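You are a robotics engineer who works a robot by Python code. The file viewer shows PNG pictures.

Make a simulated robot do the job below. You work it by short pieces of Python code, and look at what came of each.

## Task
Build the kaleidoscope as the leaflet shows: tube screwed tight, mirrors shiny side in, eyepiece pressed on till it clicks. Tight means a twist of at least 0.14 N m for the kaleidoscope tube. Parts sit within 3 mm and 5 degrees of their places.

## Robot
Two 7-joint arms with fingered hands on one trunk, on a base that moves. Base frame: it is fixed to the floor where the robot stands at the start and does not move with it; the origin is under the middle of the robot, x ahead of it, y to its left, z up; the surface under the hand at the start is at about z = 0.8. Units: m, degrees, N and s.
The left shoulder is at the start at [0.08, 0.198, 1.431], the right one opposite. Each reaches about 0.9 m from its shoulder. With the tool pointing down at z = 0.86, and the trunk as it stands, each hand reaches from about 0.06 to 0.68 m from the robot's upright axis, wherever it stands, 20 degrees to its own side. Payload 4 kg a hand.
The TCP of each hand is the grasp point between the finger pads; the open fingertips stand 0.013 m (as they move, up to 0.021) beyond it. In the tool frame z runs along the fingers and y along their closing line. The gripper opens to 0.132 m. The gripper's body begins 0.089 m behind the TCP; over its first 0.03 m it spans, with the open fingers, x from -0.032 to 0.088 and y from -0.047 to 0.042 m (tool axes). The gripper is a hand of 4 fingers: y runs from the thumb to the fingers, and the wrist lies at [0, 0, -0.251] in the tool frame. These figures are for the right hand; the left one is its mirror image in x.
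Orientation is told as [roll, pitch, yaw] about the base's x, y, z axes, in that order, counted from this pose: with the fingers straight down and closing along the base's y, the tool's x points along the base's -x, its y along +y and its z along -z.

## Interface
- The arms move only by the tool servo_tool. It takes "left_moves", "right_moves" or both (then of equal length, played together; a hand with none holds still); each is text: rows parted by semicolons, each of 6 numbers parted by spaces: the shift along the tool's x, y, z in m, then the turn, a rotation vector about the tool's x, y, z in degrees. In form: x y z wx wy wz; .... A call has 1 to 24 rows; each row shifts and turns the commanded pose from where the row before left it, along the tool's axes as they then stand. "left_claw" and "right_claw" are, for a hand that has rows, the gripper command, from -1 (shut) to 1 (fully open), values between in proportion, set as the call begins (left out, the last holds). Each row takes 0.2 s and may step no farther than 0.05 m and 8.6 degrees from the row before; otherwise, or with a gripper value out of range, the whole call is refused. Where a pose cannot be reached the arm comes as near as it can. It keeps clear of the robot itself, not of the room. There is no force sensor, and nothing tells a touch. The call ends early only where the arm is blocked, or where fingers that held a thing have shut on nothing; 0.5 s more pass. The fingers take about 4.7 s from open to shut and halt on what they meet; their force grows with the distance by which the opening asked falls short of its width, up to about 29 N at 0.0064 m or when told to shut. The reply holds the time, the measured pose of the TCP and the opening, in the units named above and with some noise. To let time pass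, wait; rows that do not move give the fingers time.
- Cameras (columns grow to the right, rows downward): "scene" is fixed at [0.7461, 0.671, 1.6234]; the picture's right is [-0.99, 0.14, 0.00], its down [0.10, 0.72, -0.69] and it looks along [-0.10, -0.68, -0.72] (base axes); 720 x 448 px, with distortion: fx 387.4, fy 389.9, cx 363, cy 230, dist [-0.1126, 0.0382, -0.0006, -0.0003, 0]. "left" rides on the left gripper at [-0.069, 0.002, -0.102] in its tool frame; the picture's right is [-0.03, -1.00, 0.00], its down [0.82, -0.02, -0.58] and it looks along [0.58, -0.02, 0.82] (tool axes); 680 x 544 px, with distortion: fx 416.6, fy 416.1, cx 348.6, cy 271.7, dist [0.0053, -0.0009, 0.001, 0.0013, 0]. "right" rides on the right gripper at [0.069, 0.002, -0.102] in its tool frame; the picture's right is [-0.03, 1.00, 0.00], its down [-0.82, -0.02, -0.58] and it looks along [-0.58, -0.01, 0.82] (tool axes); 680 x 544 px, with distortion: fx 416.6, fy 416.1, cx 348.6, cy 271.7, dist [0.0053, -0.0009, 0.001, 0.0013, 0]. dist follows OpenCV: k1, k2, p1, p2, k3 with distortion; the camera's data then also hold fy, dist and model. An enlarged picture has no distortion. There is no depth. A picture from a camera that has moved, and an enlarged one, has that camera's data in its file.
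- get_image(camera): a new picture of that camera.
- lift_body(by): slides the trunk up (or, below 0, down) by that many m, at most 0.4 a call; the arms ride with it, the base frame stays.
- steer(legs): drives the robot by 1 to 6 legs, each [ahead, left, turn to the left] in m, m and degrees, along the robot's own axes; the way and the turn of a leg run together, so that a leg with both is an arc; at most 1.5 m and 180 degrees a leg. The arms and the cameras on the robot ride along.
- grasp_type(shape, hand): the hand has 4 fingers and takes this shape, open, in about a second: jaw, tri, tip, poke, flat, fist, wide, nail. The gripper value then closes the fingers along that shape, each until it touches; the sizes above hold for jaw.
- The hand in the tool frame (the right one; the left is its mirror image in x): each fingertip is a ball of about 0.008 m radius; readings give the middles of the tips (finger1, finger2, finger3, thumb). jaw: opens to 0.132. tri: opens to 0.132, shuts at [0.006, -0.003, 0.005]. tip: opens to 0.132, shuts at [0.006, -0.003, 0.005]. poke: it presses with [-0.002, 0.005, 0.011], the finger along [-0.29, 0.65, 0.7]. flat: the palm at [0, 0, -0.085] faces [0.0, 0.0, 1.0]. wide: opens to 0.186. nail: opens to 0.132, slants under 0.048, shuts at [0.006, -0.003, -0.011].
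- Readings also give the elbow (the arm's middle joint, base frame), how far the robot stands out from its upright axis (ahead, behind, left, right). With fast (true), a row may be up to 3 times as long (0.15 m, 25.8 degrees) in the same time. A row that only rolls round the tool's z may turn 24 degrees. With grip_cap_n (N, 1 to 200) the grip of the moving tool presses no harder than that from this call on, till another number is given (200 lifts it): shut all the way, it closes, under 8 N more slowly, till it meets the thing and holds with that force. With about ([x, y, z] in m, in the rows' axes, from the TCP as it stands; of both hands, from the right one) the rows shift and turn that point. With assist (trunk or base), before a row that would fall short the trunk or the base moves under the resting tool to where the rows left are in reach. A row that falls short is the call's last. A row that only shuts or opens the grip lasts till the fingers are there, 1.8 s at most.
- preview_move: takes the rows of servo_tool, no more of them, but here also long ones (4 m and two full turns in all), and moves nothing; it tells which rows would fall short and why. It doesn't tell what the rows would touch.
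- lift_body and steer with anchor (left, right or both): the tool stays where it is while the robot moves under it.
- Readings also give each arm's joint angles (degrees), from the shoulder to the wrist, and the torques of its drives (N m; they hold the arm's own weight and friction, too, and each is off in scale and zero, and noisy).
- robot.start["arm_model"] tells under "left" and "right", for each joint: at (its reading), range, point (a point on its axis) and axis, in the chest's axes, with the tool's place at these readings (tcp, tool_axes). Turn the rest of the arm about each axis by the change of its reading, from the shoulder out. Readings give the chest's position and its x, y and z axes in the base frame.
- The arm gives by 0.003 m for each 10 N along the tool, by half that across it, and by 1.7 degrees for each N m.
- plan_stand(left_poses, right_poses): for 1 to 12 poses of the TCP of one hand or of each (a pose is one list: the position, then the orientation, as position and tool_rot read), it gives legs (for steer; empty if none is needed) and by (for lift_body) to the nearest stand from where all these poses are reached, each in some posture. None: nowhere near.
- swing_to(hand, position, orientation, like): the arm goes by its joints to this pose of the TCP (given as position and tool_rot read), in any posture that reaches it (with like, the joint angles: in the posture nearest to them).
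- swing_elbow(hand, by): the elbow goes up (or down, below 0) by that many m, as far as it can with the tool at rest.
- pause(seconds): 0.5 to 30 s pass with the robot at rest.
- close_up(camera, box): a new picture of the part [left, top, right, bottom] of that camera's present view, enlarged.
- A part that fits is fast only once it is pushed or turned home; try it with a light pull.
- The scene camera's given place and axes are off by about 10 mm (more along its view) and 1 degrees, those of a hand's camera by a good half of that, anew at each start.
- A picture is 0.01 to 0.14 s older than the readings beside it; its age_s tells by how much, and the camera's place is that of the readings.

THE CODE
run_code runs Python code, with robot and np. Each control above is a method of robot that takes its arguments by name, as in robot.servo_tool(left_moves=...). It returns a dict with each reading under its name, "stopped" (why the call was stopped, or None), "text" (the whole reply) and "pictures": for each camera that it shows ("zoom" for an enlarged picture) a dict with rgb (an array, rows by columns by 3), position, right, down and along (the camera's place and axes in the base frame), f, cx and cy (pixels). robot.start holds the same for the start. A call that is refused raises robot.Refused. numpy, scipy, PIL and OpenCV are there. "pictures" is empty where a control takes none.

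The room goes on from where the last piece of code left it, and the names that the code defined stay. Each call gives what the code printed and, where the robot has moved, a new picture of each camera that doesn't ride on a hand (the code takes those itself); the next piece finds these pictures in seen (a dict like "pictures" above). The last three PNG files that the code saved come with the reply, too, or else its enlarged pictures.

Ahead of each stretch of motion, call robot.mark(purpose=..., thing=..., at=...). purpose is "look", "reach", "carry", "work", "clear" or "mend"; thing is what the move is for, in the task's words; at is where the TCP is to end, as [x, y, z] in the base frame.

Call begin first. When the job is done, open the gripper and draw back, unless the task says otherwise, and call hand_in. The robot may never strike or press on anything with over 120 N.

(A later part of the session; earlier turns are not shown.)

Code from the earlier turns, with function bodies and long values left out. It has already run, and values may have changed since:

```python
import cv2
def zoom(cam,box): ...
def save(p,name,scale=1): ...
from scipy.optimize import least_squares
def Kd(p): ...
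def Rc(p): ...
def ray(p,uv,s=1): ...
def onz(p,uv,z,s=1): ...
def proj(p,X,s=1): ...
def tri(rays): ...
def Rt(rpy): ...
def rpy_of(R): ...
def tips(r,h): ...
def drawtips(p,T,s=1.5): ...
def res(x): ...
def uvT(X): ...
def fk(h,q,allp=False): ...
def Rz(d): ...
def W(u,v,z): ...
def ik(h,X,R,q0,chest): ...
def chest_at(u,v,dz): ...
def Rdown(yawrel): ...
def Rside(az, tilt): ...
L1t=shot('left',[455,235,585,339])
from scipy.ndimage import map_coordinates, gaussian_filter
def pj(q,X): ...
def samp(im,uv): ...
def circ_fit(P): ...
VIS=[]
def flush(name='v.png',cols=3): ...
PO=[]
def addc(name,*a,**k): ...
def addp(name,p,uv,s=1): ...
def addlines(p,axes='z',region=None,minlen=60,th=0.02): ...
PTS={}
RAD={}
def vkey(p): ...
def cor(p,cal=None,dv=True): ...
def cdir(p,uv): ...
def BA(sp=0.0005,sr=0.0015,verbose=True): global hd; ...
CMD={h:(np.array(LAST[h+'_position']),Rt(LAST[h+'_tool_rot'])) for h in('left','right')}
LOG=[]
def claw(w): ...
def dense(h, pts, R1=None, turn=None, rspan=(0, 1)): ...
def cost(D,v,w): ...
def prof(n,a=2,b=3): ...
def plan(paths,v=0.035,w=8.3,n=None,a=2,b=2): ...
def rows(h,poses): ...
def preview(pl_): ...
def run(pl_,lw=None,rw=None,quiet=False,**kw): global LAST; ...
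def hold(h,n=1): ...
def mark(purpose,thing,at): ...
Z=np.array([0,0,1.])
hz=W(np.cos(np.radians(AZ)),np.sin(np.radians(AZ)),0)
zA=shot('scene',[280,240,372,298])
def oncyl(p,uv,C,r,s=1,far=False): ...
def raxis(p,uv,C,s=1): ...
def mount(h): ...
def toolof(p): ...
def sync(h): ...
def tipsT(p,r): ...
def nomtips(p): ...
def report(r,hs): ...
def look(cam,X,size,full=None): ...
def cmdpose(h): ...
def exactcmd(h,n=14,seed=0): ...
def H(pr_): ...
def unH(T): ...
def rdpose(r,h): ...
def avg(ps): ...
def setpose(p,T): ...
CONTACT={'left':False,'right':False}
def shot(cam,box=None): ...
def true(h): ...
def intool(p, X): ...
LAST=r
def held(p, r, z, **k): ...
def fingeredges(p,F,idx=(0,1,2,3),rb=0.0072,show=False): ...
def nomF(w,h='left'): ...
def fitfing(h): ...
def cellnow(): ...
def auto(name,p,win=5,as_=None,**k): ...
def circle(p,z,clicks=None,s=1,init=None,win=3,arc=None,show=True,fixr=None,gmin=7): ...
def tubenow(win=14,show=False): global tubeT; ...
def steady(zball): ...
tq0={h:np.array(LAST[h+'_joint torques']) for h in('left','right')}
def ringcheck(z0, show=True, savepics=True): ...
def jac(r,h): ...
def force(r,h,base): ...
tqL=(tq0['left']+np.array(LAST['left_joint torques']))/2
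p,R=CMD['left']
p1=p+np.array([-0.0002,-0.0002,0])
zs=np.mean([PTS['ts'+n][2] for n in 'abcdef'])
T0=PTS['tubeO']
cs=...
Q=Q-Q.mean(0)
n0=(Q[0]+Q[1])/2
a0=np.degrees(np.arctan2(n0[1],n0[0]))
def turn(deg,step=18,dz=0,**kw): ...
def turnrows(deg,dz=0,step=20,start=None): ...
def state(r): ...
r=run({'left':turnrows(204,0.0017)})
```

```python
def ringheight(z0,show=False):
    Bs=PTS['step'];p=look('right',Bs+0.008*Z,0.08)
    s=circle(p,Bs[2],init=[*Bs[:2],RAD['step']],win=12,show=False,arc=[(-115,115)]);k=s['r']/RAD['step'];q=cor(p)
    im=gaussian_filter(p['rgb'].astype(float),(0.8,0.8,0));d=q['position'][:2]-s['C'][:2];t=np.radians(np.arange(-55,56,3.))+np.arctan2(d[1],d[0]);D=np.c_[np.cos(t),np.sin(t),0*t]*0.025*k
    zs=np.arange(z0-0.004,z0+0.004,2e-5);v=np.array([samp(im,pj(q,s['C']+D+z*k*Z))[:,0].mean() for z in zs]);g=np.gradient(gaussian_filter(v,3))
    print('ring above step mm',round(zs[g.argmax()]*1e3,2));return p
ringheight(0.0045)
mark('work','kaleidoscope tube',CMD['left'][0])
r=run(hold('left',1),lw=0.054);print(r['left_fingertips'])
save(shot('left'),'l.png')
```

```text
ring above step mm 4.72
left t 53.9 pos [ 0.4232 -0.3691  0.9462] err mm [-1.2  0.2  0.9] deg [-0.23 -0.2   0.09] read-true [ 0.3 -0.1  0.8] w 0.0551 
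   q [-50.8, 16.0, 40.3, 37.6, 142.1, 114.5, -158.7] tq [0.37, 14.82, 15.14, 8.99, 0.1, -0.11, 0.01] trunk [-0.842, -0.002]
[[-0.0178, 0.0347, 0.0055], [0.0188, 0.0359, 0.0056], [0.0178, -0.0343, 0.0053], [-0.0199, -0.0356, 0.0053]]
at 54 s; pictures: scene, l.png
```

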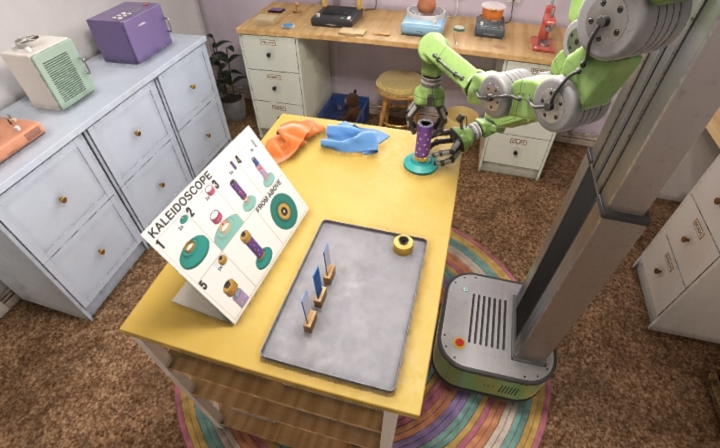

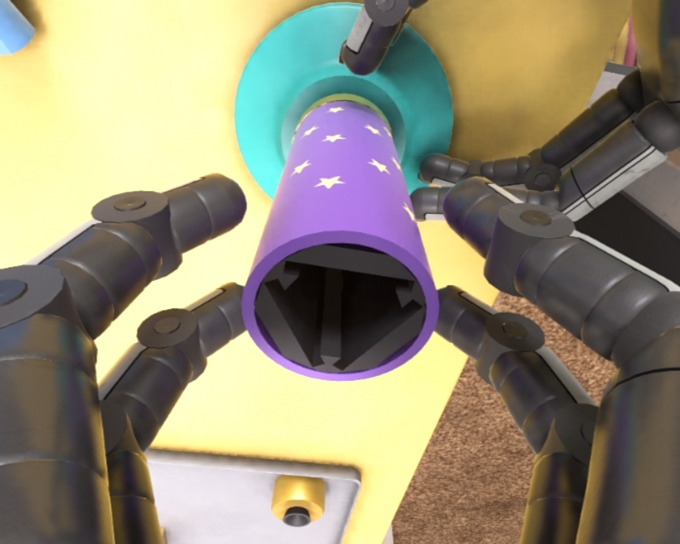

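```python
r=run({'left':turnrows(-324,-0.0005,step=23)})
CONTACT['left']=False
L20=shot('left');tubeT=np.array([0,0,-0.0195]);Tt=PTS['step']+(0.130+0.0047)*Z
L20t=look('left',Tt,0.06,L20);X,c=held(L20t,0.0245,Tt[2],init=[*Tt[:2],0.0245],win=14);print('tube in tool',intool(L20t,X),c['n']);flush()
```

```text
left t 57.4 pos [ 0.4235 -0.3689  0.9467] err mm [-0.9  0.4  0.9] deg [-0.17 -0.29  0.42] read-true [ 0.3 -0.2  0.5] w 0.0552 
   q [-50.7, 27.3, 9.3, 64.3, 135.9, 125.3, 159.3] tq [0.26, 14.77, 13.96, 9.28, 0.19, -0.14, -0.07] trunk [-0.842, -0.002]
tube in tool [ 0.0003  0.0007 -0.0187] 167
at 57 s; pictures: scene, v.png
```

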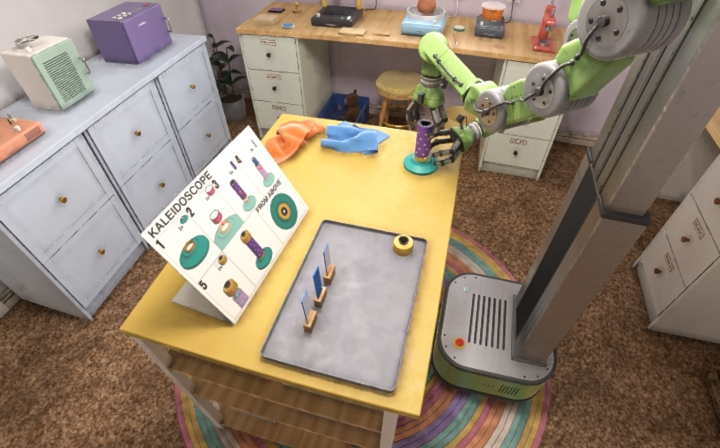

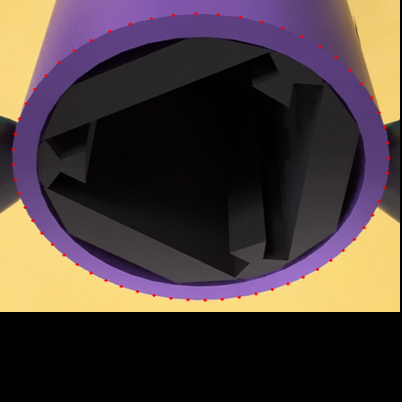

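```python
def seg(a,b,n,m=0.12):
    a=np.array(a,float);b=np.array(b,float);t=np.linspace(m,1-m,n)[:,None];d=(b-a)/np.linalg.norm(b-a);return np.c_[a+(b-a)*t,np.tile(d,(n,1))]
def circ3(r,z,n,a0=0,a1=360):
    t=np.radians(np.linspace(a0,a1,n,endpoint=False));return np.c_[r*np.cos(t),r*np.sin(t),0*t+z,-np.sin(t),np.cos(t),0*t]
def xf(M,X,R): return np.c_[M[:,:3]@R.T+X,M[:,3:6]@R.T]
SL=dict(b=0.0137,l=0.01005,w=0.01543,e=0.0117,dz=0.0005,ro=0.02445,ri=0.0215)
def tubemodel(s=None):
    s=s or SL;b,l,w,e,z=s['b'],s['l'],s['w'],s['e'],-s['dz']
    one=np.vstack([seg((b,-w,z),(b,w,z),16,.05)]+[seg((b,k*w,z),(l,k*w,z),3,.25) for k in(1,-1)]+[seg((l,k*w,z),(l,k*e,z),3,.25) for k in(1,-1)]+[seg((l,e,z),Rz(120)@np.array([l,-e,z]),4,.2)])
    return np.vstack([xf(one,0,Rz(a)) for a in(0,120,240)]+[circ3(s['ro'],0,60),circ3(s['ri'],0,60)])
def edgefit(pics,fun,x0,scale,wins=(8,4,2,2),prior=None,gmin=4,show=True,cams=None,fs=0.6):
    # fun(x,i) -> (N,6) world points and tangents of the model's edges for picture i
    qs=cams or [cor(p) for p in pics];ims=[gaussian_filter(np.sqrt(p['rgb'].astype(float))*16,(0.9,0.9,0)) for p in pics];x=np.array(x0,float);scale=np.array(scale,float)
    for w in wins:
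        A=[]
        for i,(q,im) in enumerate(zip(qs,ims)):
            M=fun(x,i);u=pj(q,M[:,:3]);T=pj(q,M[:,:3]+1e-5*M[:,3:6])-u;n=np.c_[T[:,1],-T[:,0]];n/=np.linalg.norm(n,axis=1)[:,None]+1e-12
            ww=w if q['cam']!='scene' else max(1.25,w/4)
            k=np.arange(-ww,ww+.01,.125);U=u[:,None]+n[:,None]*k[None,:,None];tn=np.c_[-n[:,1],n[:,0]][:,None]
            G=np.linalg.norm(sum(samp(im,U+n[:,None]*.75+tn*o)-samp(im,U-n[:,None]*.75+tn*o) for o in(-1.5,0,1.5))/3,axis=-1);j=G.argmax(1);H_,Wd=im.shape[:2]
            ok=(j>0)&(j<len(k)-1)&(G.max(1)>gmin)&(u[:,0]>3)&(u[:,0]<Wd-4)&(u[:,1]>3)&(u[:,1]<H_-4);A.append((ok,(u+n*k[j][:,None])[ok],n[ok]))
        def res(y):
            r=np.concatenate([((pj(q,fun(y,i)[ok,:3])-E)*n).sum(1) for i,(q,(ok,E,n)) in enumerate(zip(qs,A))]);s_=max(fs,w/6)
            return np.r_[np.sign(r)*s_*np.sqrt(np.log1p((r/s_)**2)),(y-x0)/scale*0.02,prior(y) if prior else []]
        f=least_squares(res,x,x_scale=scale);x=f.x
    st=[]
    for i,(q,p,(ok,E,n)) in enumerate(zip(qs,pics,A)):
        u=pj(q,fun(x,i)[:,:3]);r=((u[ok]-E)*n).sum(1);good=np.zeros(len(u),bool);good[np.where(ok)[0][abs(r)<1]]=True;st.append((int(good.sum()),len(u)))
        if show:
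            H_,Wd=p['rgb'].shape[:2];lo=np.clip(u.min(0)-15,0,[Wd-20,H_-20]).astype(int);hi=np.clip(u.max(0)+15,lo+20,[Wd,H_]).astype(int);sc=CELL/max(hi-lo)
            v=cv2.resize((np.sqrt(p['rgb'][lo[1]:hi[1],lo[0]:hi[0]]/255.)**1.3*255).astype(np.uint8),None,fx=sc,fy=sc,interpolation=cv2.INTER_CUBIC)
            for e,g in zip(u,good):
                if abs(e).max()<3000: cv2.circle(v,tuple(int(a*16) for a in (e-lo+.5)*sc-.5),16,(0,255,0) if g else (255,0,0),-1,cv2.LINE_AA,4)
            VIS.append(v)
    return x,st
CELL=560
def flush(name='v.png',cols=3):
    n=len(VIS);c=max(max(v.shape[:2]) for v in VIS)+2;rows_=(n+cols-1)//cols;M=np.zeros((rows_*c,min(cols,n)*c,3),np.uint8)
    for i,v in enumerate(VIS): M[i//cols*c:i//cols*c+v.shape[0],i%cols*c:i%cols*c+v.shape[1]]=v
    save(M,name);VIS.clear()
TM=tubemodel()
def yawscan(p,X):
    q=cor(p);im=gaussian_filter(np.sqrt(p['rgb'].astype(float))*16,(1.5,1.5,0));sc=[]
    for a in np.arange(0,120,0.5):
        M=xf(TM[:96],X,Rz(a));u=pj(q,M[:,:3]);T=pj(q,M[:,:3]+1e-5*M[:,3:])-u;n=np.c_[T[:,1],-T[:,0]];n/=np.linalg.norm(n,axis=1)[:,None]
        sc.append(np.minimum(np.linalg.norm(samp(im,u+n*1.5)-samp(im,u-n*1.5),axis=1),40).mean())
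    return np.argmax(sc)*.5
def fittube(p,X0,yaw=None,show=True):
    if yaw is None:
        X0,c=held(p,SL['ro'],X0[2],init=[*X0[:2],SL['ro']],win=14,show=False);yaw=yawscan(p,X0)
    x,st=edgefit([p],lambda x,i:xf(TM,x[:3],Rz(x[3])),np.r_[X0,yaw],[1e-3]*3+[1],show=show);return x,st
x,st=fittube(L20t,Tt);print(x,st,intool(L20t,x[:3]));yaw1=x[3]
mark('work','kaleidoscope tube',CMD['left'][0]-0.0027*Z)
r=run(hold('left',1),lw=0.025,grip_cap_n=6);CONTACT['left']=True;state(r)
```

```text
[ 0.4244 -0.3693  0.9651  6.2101] [(188, 216)] [ 0.0003  0.0007 -0.0187]
left t 58.5 pos [ 0.4236 -0.3692  0.9464] err mm [-0.8  0.1  0.6] deg [-0.22 -0.28  0.14] read-true [ 0.3 -0.3  0.6] w 0.0368 
   q [-50.8, 27.4, 9.3, 64.2, 135.9, 125.3, 159.1] tq [0.01, 15.36, 14.11, 9.3, 0.21, 0.03, -0.05] trunk [-0.842, -0.002]
left pushes [-0.5  0.  -0.1] J7 -0.05 right [ -1.7  -0.6 -13. ] [-1.63, 0.42, -0.28] [[-0.0179, 0.0241, 0.0038], [0.0178, 0.0242, 0.0036], [0.0183, -0.0252, 0.0055], [-0.0193, -0.0241, 0.0041]]
at 59 s; pictures: scene
```

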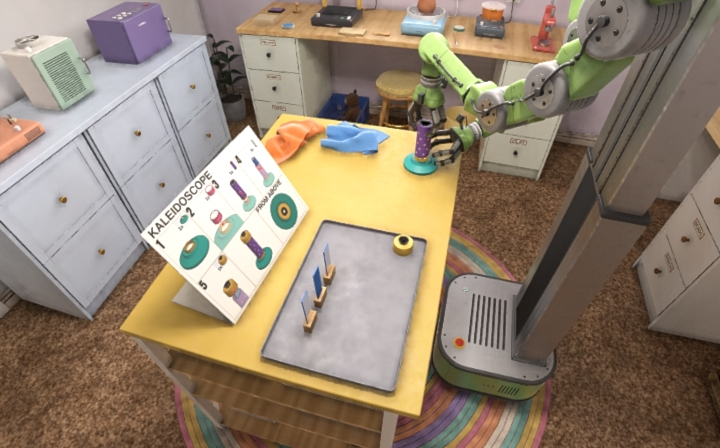

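```python
r=run({'left':turnrows(324,0.0028)});state(r)
p=ringheight(0.002);save(p,'b.png',1.2)
Tt=PTS['step']+(0.130+0.002)*Z
x,st=fittube(look('left',Tt,0.06),Tt);print(x,st,'expected yaw',(yaw1-324)%120);yaw2=x[3];flush()
```

```text
left t 62.6 pos [ 0.4255 -0.3689  0.9431] err mm [1.1 0.3 0.1] deg [-0.13 -0.18 -0.26] read-true [-0.1  0.1  0.3] w 0.0347 
   q [-50.7, 16.5, 38.8, 38.3, 142.1, 114.4, -159.1] tq [-0.02, 14.1, 15.66, 9.32, 0.07, 0.15, -0.06] trunk [-0.842, -0.002]
left pushes [-0.3  1.4  1.3] J7 -0.06 right [  0.6  -1.5 -14.4] [-1.56, 0.74, -0.26] [[-0.0176, 0.0241, 0.0046], [0.0178, 0.0238, 0.005], [0.0174, -0.0243, 0.0048], [-0.0185, -0.0225, 0.0035]]
ring above step mm 2.1
[ 0.4261 -0.3691  0.9625 42.7235] [(205, 216)] expected yaw 42.21005152175559
at 63 s; pictures: scene, b.png, v.png
```

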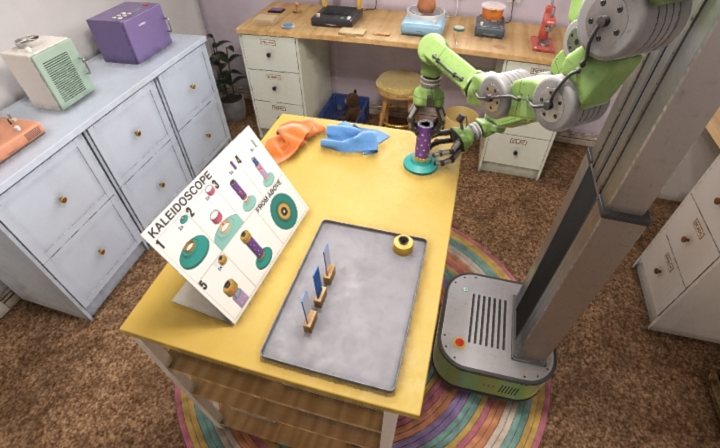

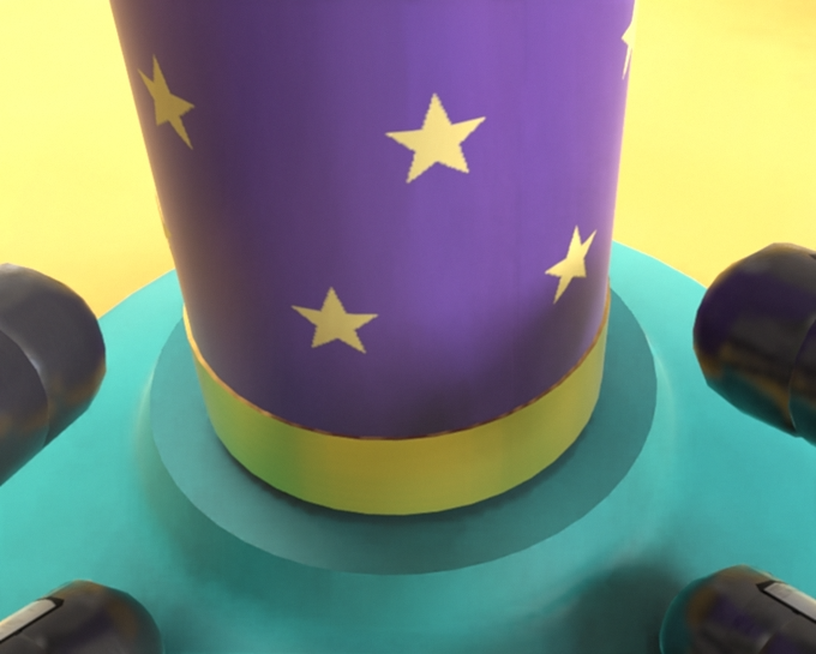

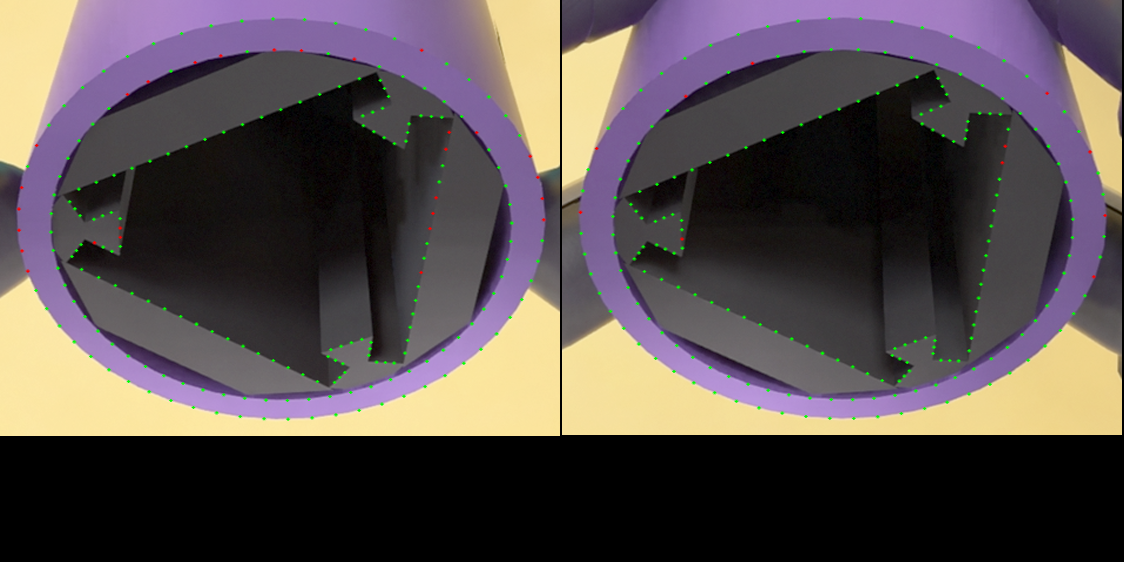

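```python
mark('work','kaleidoscope tube',CMD['left'][0]-0.002*Z)
r=run(hold('left',1),lw=0.054,quiet=True);print(r['left_fingertips'])
assert min(abs(f[1]) for f in r['left_fingertips'])>0.031
r=run({'left':turnrows(-318,0,step=23.5)},quiet=True)
r=run(hold('left',1),lw=0.025,quiet=True);state(r)
r=run({'left':turnrows(232,0.0019)});state(r)
p=ringheight(0.001);save(p,'b.png',1.2)
Tt=PTS['step']+0.130*Z
x,st=fittube(look('left',Tt,0.06),Tt);print(x,st,'expected yaw',(yaw2-232)%120);yaw3=x[3];flush()
```

```text
[[-0.0181, 0.0351, 0.0054], [0.0178, 0.0339, 0.005], [0.0178, -0.0341, 0.0048], [-0.0191, -0.0344, 0.005]]
left pushes [ 0.  -0.7 -0.9] J7 -0.05 right [ -1.9  -0.4 -12.6] [-1.61, 0.36, -0.25] [[-0.0175, 0.0239, 0.0054], [0.0188, 0.0245, 0.0049], [0.0185, -0.0224, 0.0055], [-0.0189, -0.0241, 0.0046]]
left t 71.4 pos [ 0.4251 -0.3692  0.9412] err mm [0.6 0.  0.1] deg [0.11 0.04 0.13] read-true [ 0.1  0.2 -0.6] w 0.0324 
   q [-50.6, 19.8, 29.2, 47.2, 139.9, 118.4, -74.9] tq [-0.03, 14.12, 13.25, 8.5, -0.17, -0.25, -0.03] trunk [-0.842, -0.002]
left pushes [ 1.   0.1 -2.7] J7 -0.03 right [  2.4  -0.8 -14.4] [-1.49, 0.66, -0.35] [[-0.0175, 0.0239, 0.0054], [0.0183, 0.023, 0.0053], [0.0185, -0.0224, 0.0055], [-0.0189, -0.0241, 0.0046]]
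ring above step mm 0.2
[ 0.426  -0.3692  0.96   52.6173] [(183, 216)] expected yaw 50.7234738050156
at 71 s; pictures: scene, b.png, v.png
```

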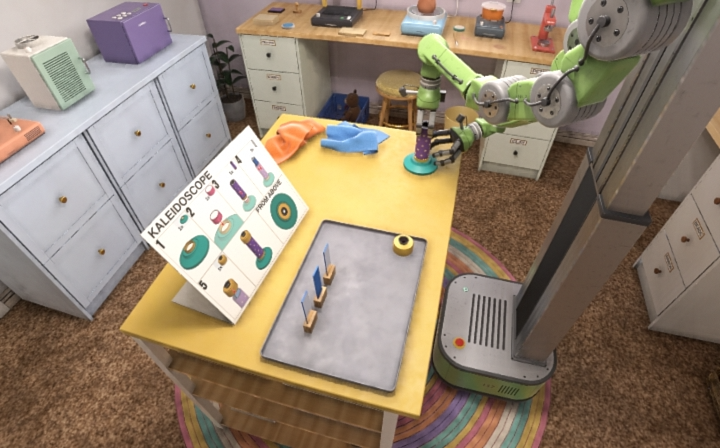

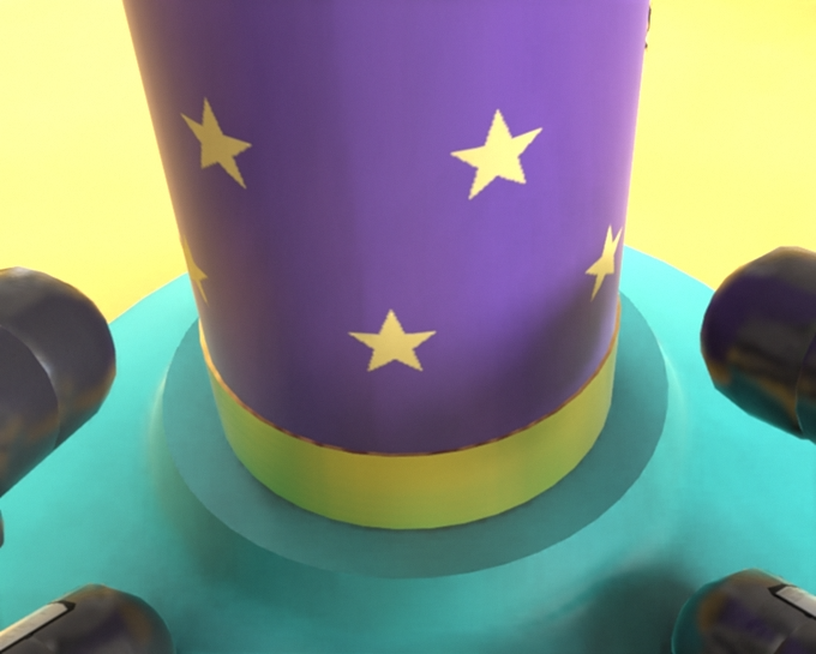

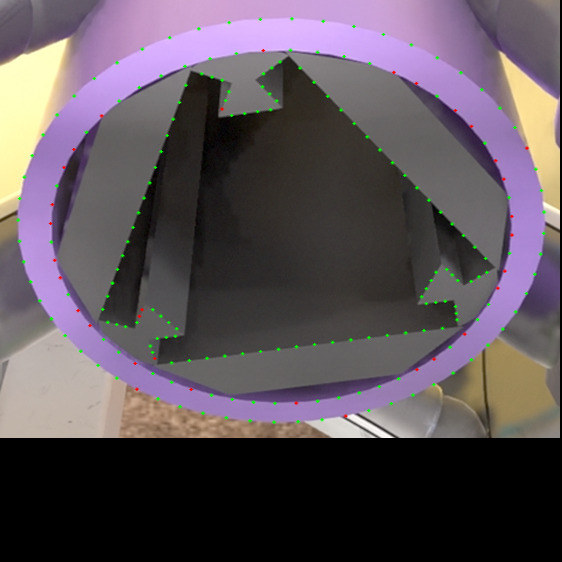

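```python
def tighten(deg,**kw):
    global yaw3
    r=run({'left':turnrows(deg)},**kw);state(r)
    p=ringheight(0.001);save(p,'b.png',1.2)
    x,st=fittube(look('left',Tt,0.06),Tt,show=False);print(x,st,'tube turned',(yaw3-x[3]+20)%120-20,'of',deg);yaw3=x[3]
tighten(28)
```

```text
left t 72.6 pos [ 0.4243 -0.3688  0.9413] err mm [-0.2  0.5  0.2] deg [ 0.17 -0.11  0.58] read-true [ 0.8 -0.1 -0.8] w 0.0318 
   q [-50.7, 18.9, 31.9, 44.5, 140.5, 117.3, -101.9] tq [-0.58, 15.46, 14.9, 9.15, 0.11, -0.19, -0.26] trunk [-0.842, -0.002]
left pushes [ 0.1 -0.8 -0.3] J7 -0.26 right [ -2.9  -0.9 -12.6] [-1.64, 0.43, -0.28] [[-0.0175, 0.0239, 0.0054], [0.0183, 0.023, 0.0053], [0.0185, -0.0224, 0.0055], [-0.019, -0.0235, 0.0044]]
ring above step mm 0.04
[ 0.4251 -0.3692  0.9602 30.6197] [(184, 216)] tube turned 21.997609442269223 of 28
at 73 s; pictures: scene, b.png
```

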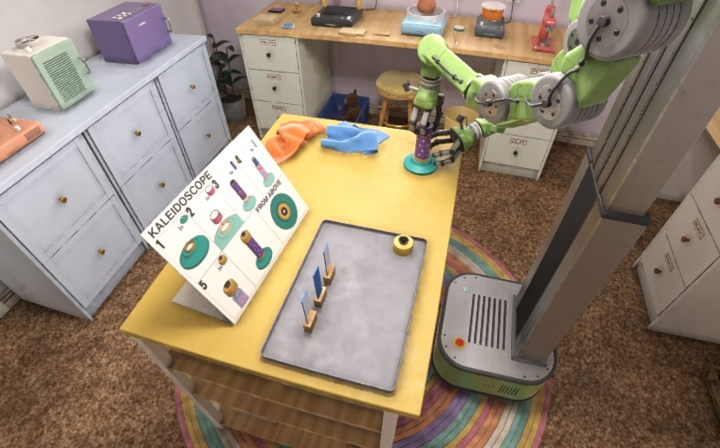

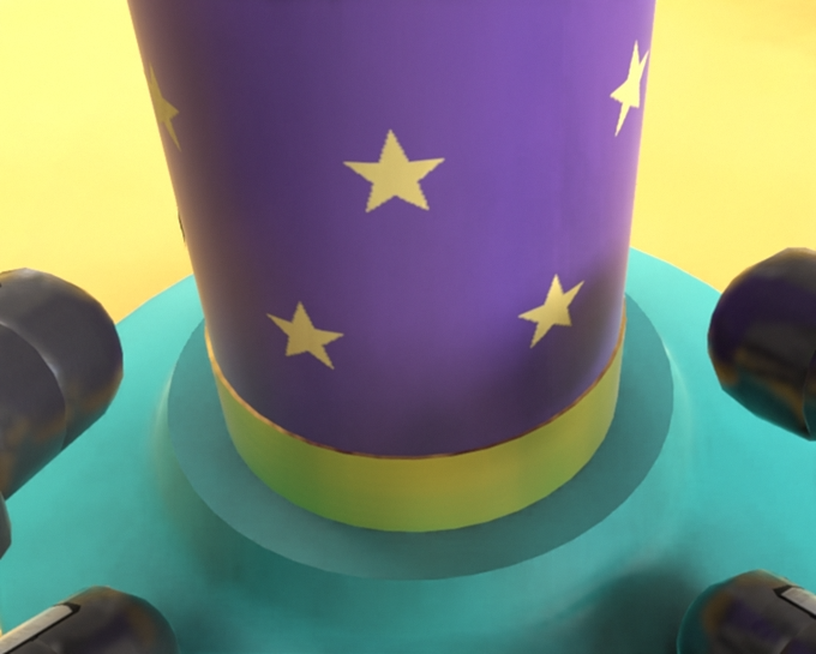

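```python
tighten(4)
```

```text
left t 73.1 pos [ 0.4246 -0.3692  0.9411] err mm [ 0.2  0.1 -0. ] deg [ 0.29 -0.04  0.37] read-true [ 0.5  0.6 -0.7] w 0.0318 
   q [-50.7, 18.9, 32.3, 43.9, 140.5, 117.2, -105.9] tq [1.17, 16.36, 15.84, 9.72, -0.1, -0.64, -0.28] trunk [-0.842, -0.002]
left pushes [ 1.5 -2.4 -0.1] J7 -0.28 right [  1.2  -0.3 -13.2] [-1.45, 0.48, -0.34] [[-0.0175, 0.0239, 0.0054], [0.0174, 0.0217, 0.0046], [0.0185, -0.0224, 0.0055], [-0.02, -0.0233, 0.0043]]
ring above step mm 0.04
[ 0.4259 -0.3698  0.9599 29.7164] [(181, 216)] tube turned 0.9032940173119179 of 4
at 73 s; pictures: scene, b.png
```

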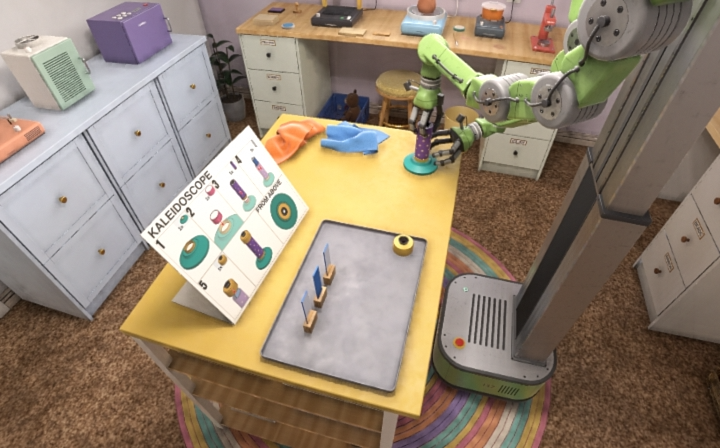

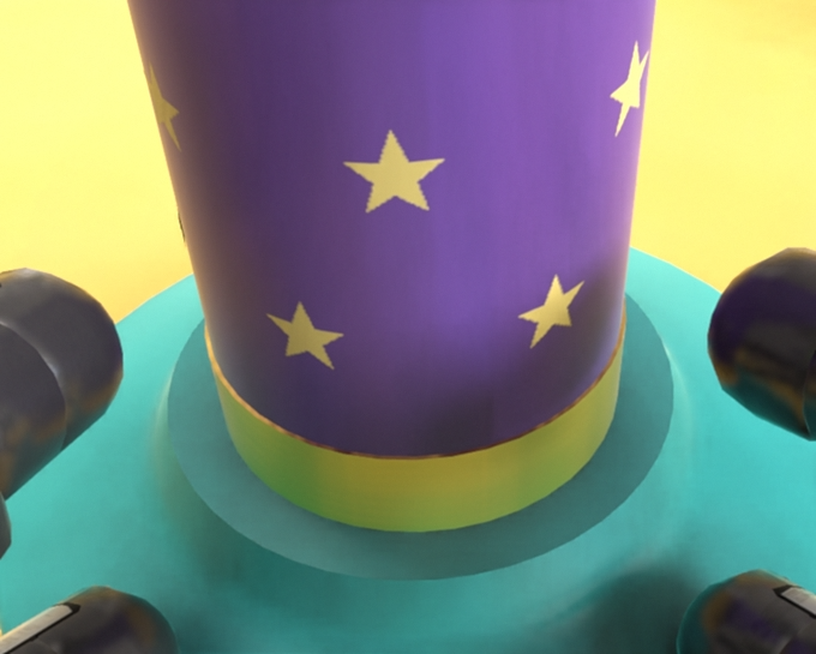

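```python
p,R=CMD['left'];q,Rq=CMD['right']
mark('clear','kaleidoscope tube',p+0.05*Z)
r=run(hold('left',1),lw=0.054,quiet=True);print(r['left_fingertips'],r['left_joint torques'])
assert min(abs(f[1]) for f in r['left_fingertips'])>0.031
CONTACT['left']=False
Ta=look('left',Tt,0.06);x,st=fittube(Ta,Tt);print(x,st)
r=run(plan({'left':dense('left',[p+0.05*Z]),'right':dense('right',[q+0.015*Z,q+0.025*Z-0.025*hz])},v=0.025));CONTACT['right']=False
Tb=look('left',Tt,0.06);x,st=fittube(Tb,Tt);print(x,st);flush();TUBE=x.copy()
p=ringheight(0.001);save(p,'b.png',1.2)
zM=(PTS['Cf'][2]+PTS['Cn'][2])/2
for n in('An','Af'): PTS[n]=onz(cor(zA),[o[2] for o in PO if o[0]==n][0],zM)
for m in 'ABC':
    c=(PTS[m+'n']+PTS[m+'f'])/2;d=PTS[m+'n']-PTS[m+'f'];print(m,c,uvT(c),np.linalg.norm(d),np.degrees(np.arctan2(*uvT(d)[::-1])),'holder u',uvT((PTS['h'+m+'1']+PTS['h'+m+'2'])/2))
Rm=Rdown(-270);MA=(PTS['An']+PTS['Af'])/2;G=MA-0.007*Z-Rm@np.array([0.018,0,0.005]);p0=CMD['left'][0]
Xw=np.r_[PTS['step'][:2],0.985]-0.15*hz
P=plan({'left':dense('left',[np.r_[((p0+G)/2)[:2],1.0],np.r_[G[:2],0.985],np.r_[G[:2],0.95],G],Rm,rspan=(0,0.85)),'right':dense('right',[Xw])},v=0.042,a=2,b=4);preview(P)
```

```text
[[-0.0187, 0.0348, 0.0047], [0.0182, 0.0352, 0.0045], [0.0179, -0.0349, 0.0052], [-0.0192, -0.0343, 0.0051]] [0.35, 14.82, 14.96, 9.01, 0.05, -0.11, 0.02]
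[ 0.4253 -0.369   0.9597 30.6625] [(174, 216)]
left t 76.5 pos [ 0.4246 -0.3701  0.9903] err mm [ 0.2 -0.8 -0.8] deg [ 0.27 -0.03 -0.12] read-true [ 0.6 -0.3  0.1] w 0.0547 
   q [-50.8, 16.5, 40.5, 44.8, 134.4, 127.5, -112.5] tq [-0.57, 14.39, 15.19, 9.57, 0.06, -0.05, 0.04] trunk [-0.842, -0.002]
right t 76.5 pos [ 0.3645 -0.3834  0.8647] err mm [-0.3 -0.4  0. ] deg [0.03 0.06 0.01] read-true [-0.2 -0.2  0.5] w 0.0557 
   q [65.7, -38.4, 50.8, 42.0, 103.2, -106.9, -3.1] tq [0.06, 2.04, 6.99, 4.06, 0.82, -0.01, -0.03] trunk [-0.842, -0.002]
[ 0.4251 -0.3695  0.9604 30.7462] [(191, 216)]
ring above step mm 0.06
A [0.7704 0.065  0.9242] [0.686  0.3565] 0.02946147852234927 89.86270119599111 holder u [0.6844 0.3778]
B [0.7974 0.1294 0.924 ] [0.6862 0.4264] 0.029978229290896108 89.75676226012341 holder u [0.6845 0.4483]
C [0.8246 0.1941 0.9242] [0.6863 0.4965] 0.029882612800502365 89.85347932154123 holder u [0.6847 0.5184]
{'left': 20, 'right': 20} every row is in reach
left fingertips at the last pose, as now bent (base frame): [[0.752, 0.112, 0.918], [0.738, 0.079, 0.918], [0.803, 0.052, 0.918], [0.817, 0.086, 0.918]]
right fingertips at the last pose, as now bent (base frame): [[0.295, -0.435, 1.0], [0.284, -0.438, 0.966], [0.269, -0.367, 0.966], [0.279, -0.365, 1.0]]
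at 77 s; pictures: scene, v.png, b.png
```

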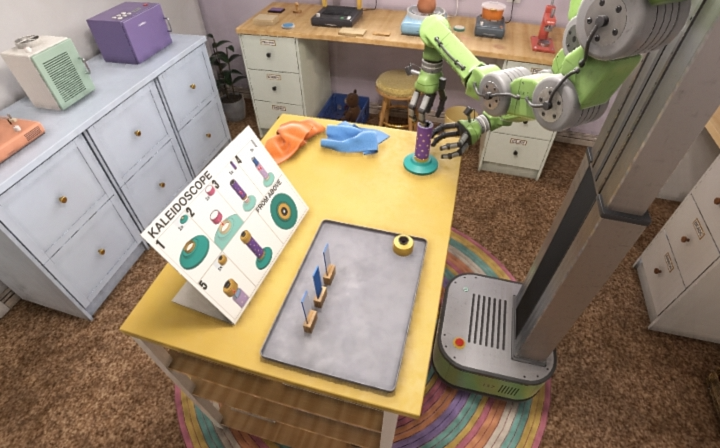

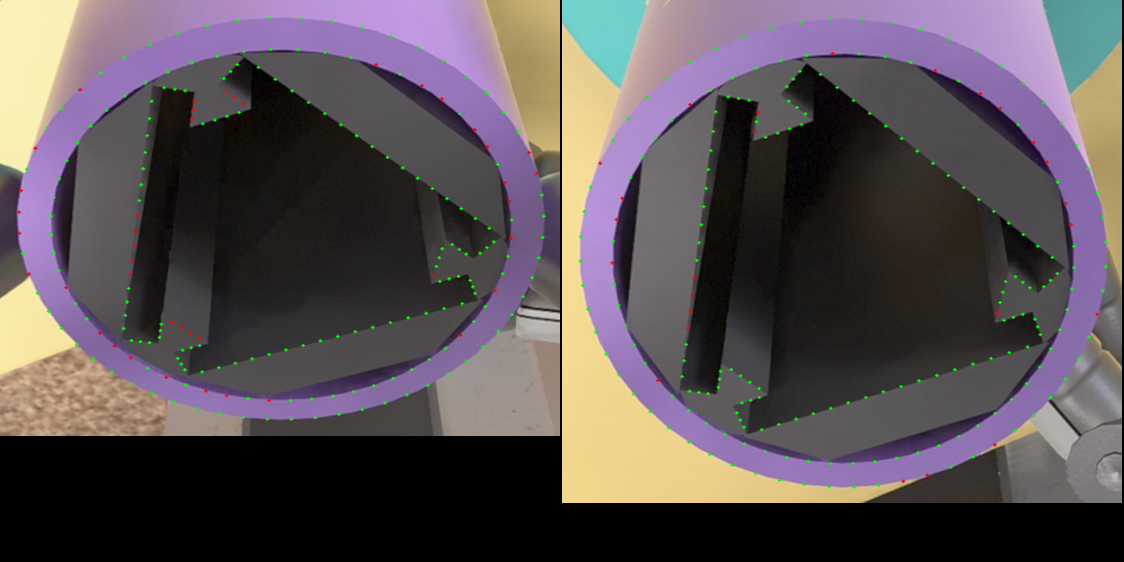

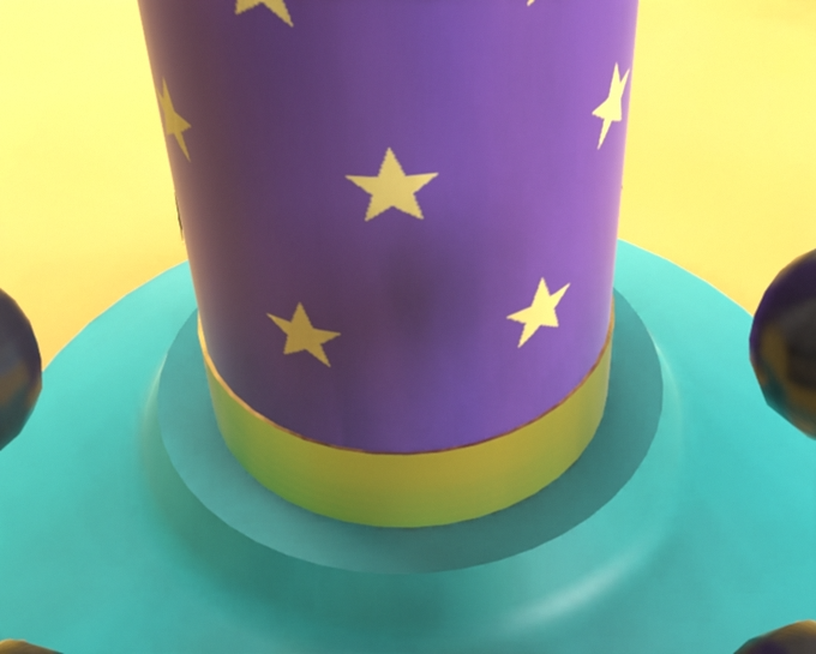

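```python
G=MA-W(0.001,0,0)-0.007*Z-Rm@np.array([0.018,0,0.005])
P=plan({'left':dense('left',[np.r_[((p0+G)/2)[:2],1.0],np.r_[G[:2],0.985],np.r_[G[:2],0.95],G],Rm,rspan=(0,0.85)),'right':dense('right',[Xw])},v=0.042,a=2,b=5)
mark('reach','first mirror',G)
r=run(P,lw=0.018);print(r['left_fingertips'])
L21=shot('left');L21m=look('left',MA-0.01*Z,0.05,L21);save(L21,'l.png');save(L21m,'a.png',1.5)
R21=look('right',TUBE[:3],0.06);save(R21,'b.png',1.5)
```

```text
left t 81.7 pos [0.7749 0.0813 0.9211] err mm [-1.6 -0.7 -1.1] deg [-0.17 -0.12  0.04] read-true [ 0.2 -0.6 -0.4] w 0.0181 
   q [18.1, 16.7, 25.9, 53.4, 140.3, 118.1, -57.6] tq [0.16, 13.31, 14.5, 9.54, 0.05, -0.07, -0.05] trunk [-0.842, -0.002]
right t 81.7 pos [ 0.2774 -0.4034  0.9861] err mm [-0.6 -1.3  1.1] deg [-0.03  0.   -0.05] read-true [ 0.1 -0.2  0.6] w 0.0557 
   q [88.4, -57.4, 80.9, 45.2, 118.5, -147.3, 26.5] tq [0.1, 1.05, 9.3, 5.03, 0.83, 0.43, -0.01] trunk [-0.842, -0.002]
[[-0.0179, 0.0164, 0.005], [0.0181, 0.0163, 0.0062], [0.0173, -0.0174, 0.0052], [-0.02, -0.0172, 0.0049]]
at 82 s; pictures: scene, l.png, a.png, b.png
```

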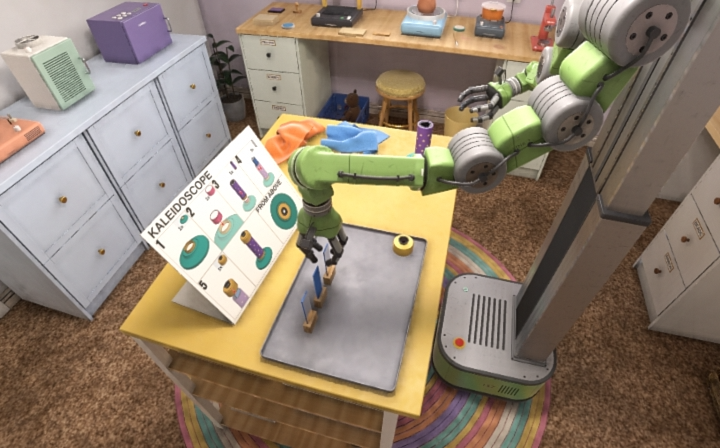

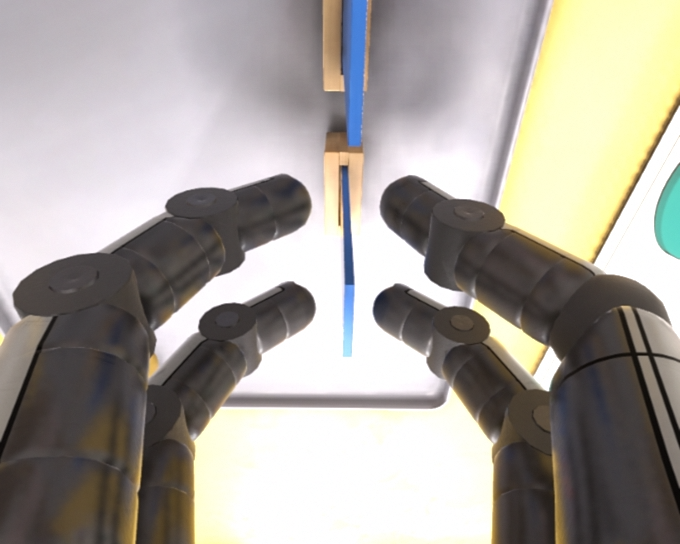

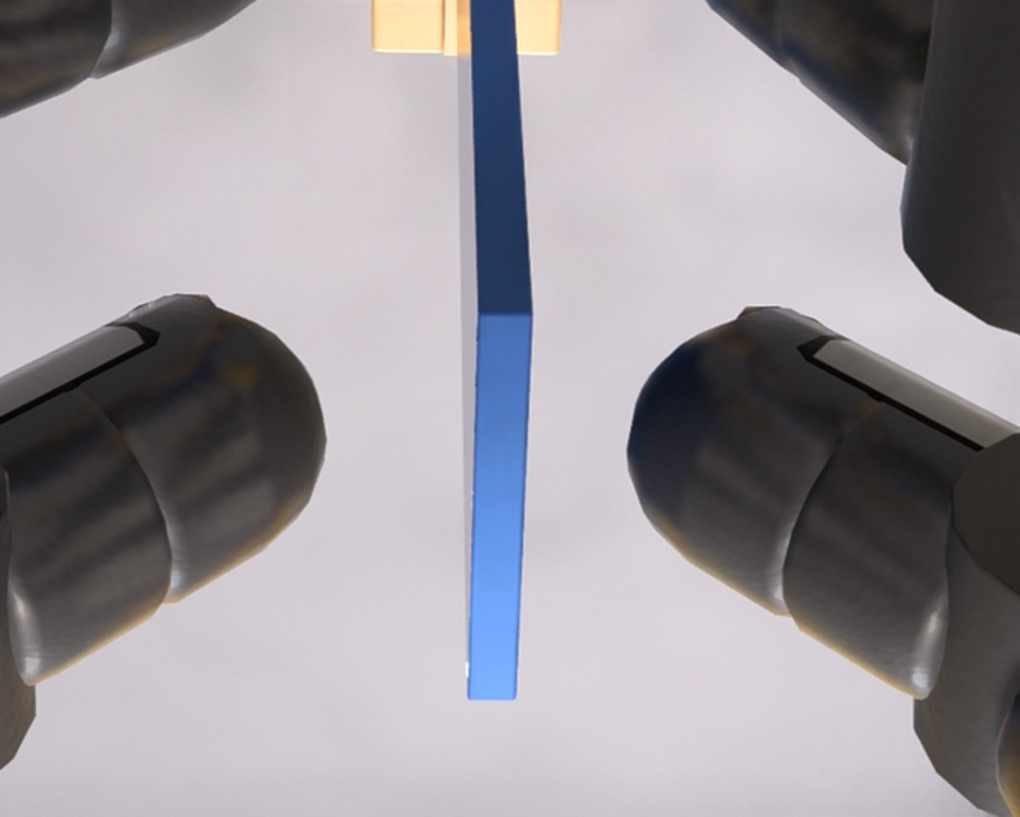

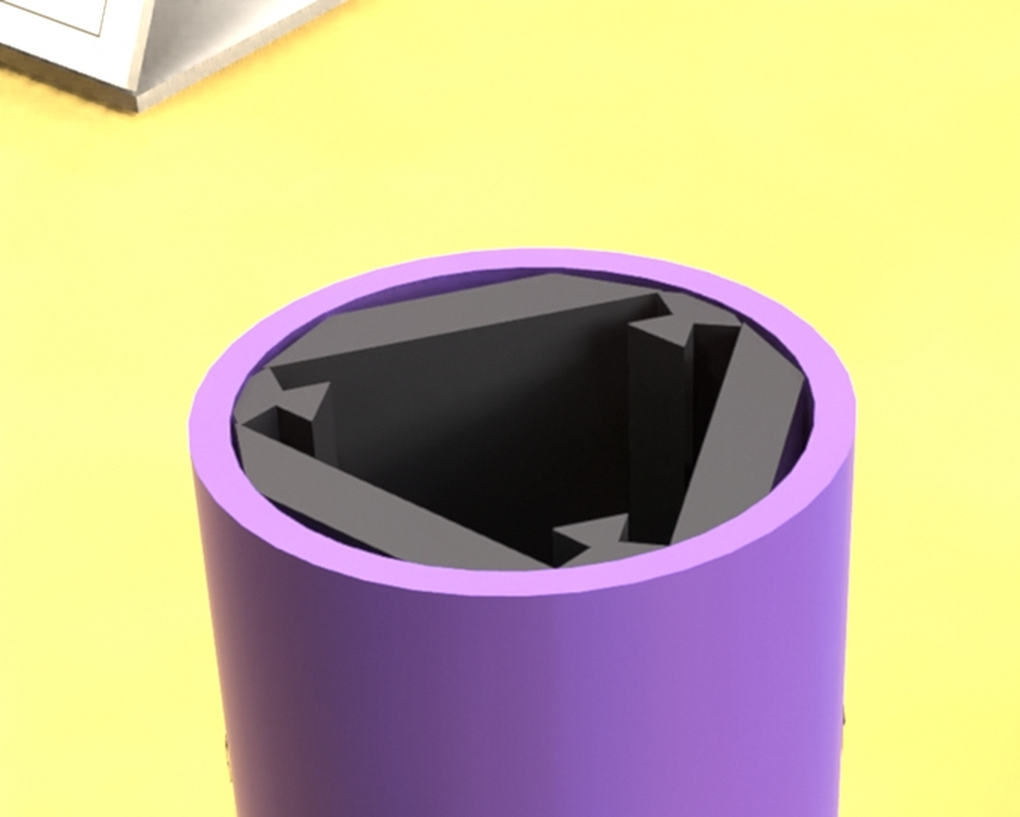

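```python
def mirtop(p,a,b,s=1.5):
    q=cor(p);A=onz(q,a,zM,s);B_=onz(q,b,zM,s);k=0.0300/np.linalg.norm(A-B_);o=q['position']
    print('top centre in tool: by height',intool(p,(A+B_)/2),'by width',intool(p,o+((A+B_)/2-o)*k),k)
mirtop(L21m,(505.5,314),(492.5,699))
print('thickness',np.linalg.norm(onz(cor(L21m),(478,316),zM,1.5)-onz(cor(L21m),(533,316),zM,1.5)))
x,st=fittube(R21,TUBE[:3],yaw=TUBE[3],show=False);x,st=fittube(R21,x[:3],yaw=x[3],show=False);print(x,st)
keys=['b','l','w','e','dz','ri'];xs=[x,fittube(Tb,Tt,show=False)[0],fittube(L20t,Tt+0.0047*Z,show=False)[0]]
def f(y,i):
    s=dict(SL);s.update(zip(keys,y[12:]));return xf(tubemodel(s),y[4*i:4*i+3],Rz(y[4*i+3]))
y,st=edgefit([R21,Tb,L20t],f,np.r_[np.concatenate(xs),[SL[k] for k in keys]],[1e-3,1e-3,1e-3,1]*3+[1e-3]*6,wins=(4,2,2))
print(y[:12],dict(zip(keys,(y[12:]*1e3).round(2))),st);flush()
SL.update(zip(keys,y[12:]));TM=tubemodel()
```

```text
top centre in tool: by height [ 0.0172 -0.001  -0.0027] by width [ 0.0184 -0.001  -0.0014] 1.0134878359064718
thickness 0.0029579491733441217
[ 0.4246 -0.3702  0.9605 30.6226] [(196, 216)]
[ 0.4242 -0.3703  0.9606 30.64    0.4252 -0.3696  0.9606 30.72    0.4243 -0.3694  0.9653  6.2273] {'b': np.float64(13.72), 'l': np.float64(10.08), 'w': np.float64(15.4), 'e': np.float64(11.66), 'dz': np.float64(0.44), 'ri': np.float64(21.37)} [(214, 216), (209, 216), (210, 216)]
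at 82 s; pictures: v.png
```

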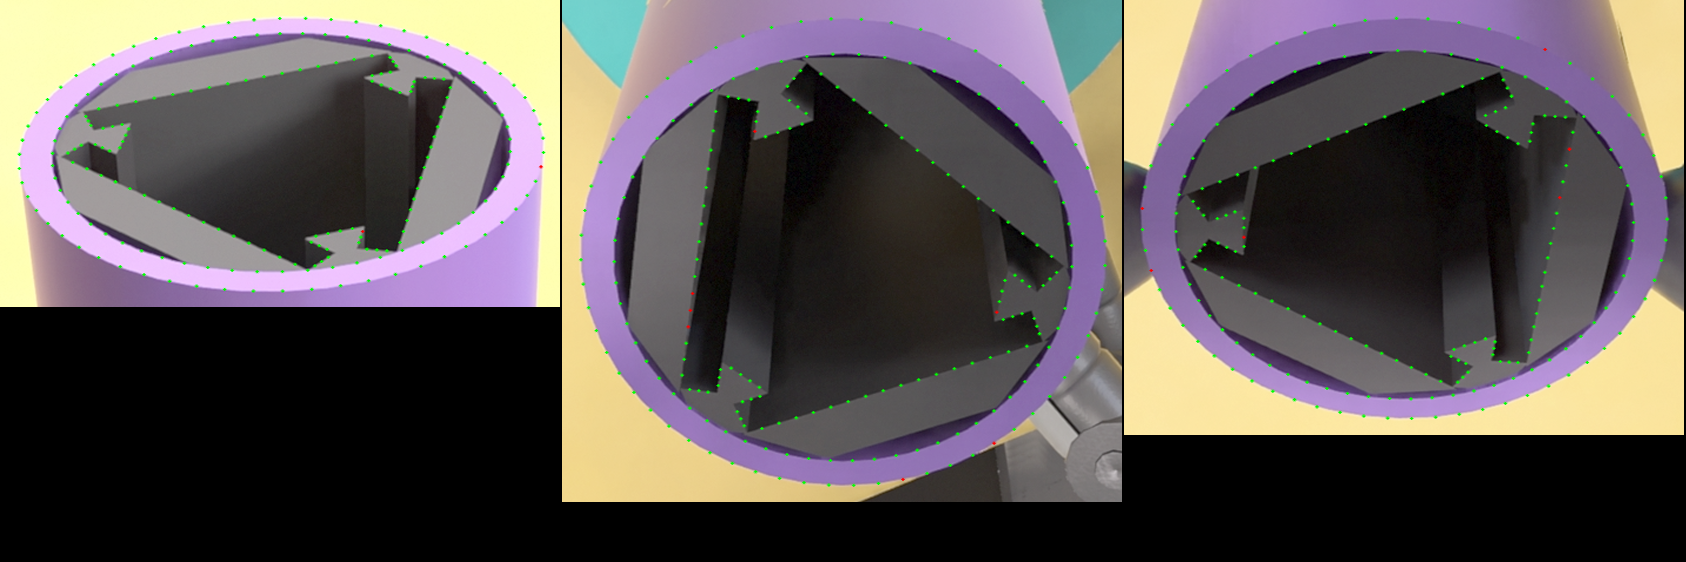

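```python
TUBE=np.array([0.4247,-0.3698,0.9605,30.68])
r=run(hold('left',1),lw=0,grip_cap_n=8);print(r['left_fingertips'])
L22=shot('left');L22m=look('left',MA-0.01*Z,0.05,L22);save(L22m,'a.png',1.5);save(shot('left',[270,110,420,230]),'b.png',1.2)
save(look('scene',MA-0.05*Z,0.16),'c.png',1.5)
```

```text
left t 83.0 pos [0.7747 0.0814 0.9209] err mm [-1.7 -0.6 -1.3] deg [-0.17 -0.11  0.04] read-true [ 0.3 -0.6 -0.3] w 0.0 
   q [18.1, 16.7, 25.9, 53.4, 140.3, 118.1, -57.6] tq [0.24, 13.87, 14.01, 9.3, 0.04, -0.06, -0.03] trunk [-0.842, -0.002]
[[-0.018, 0.0071, 0.005], [0.0184, 0.0063, 0.006], [0.0188, -0.0093, 0.0049], [-0.0191, -0.0051, 0.0053]]
at 83 s; pictures: scene, a.png, b.png, c.png
```

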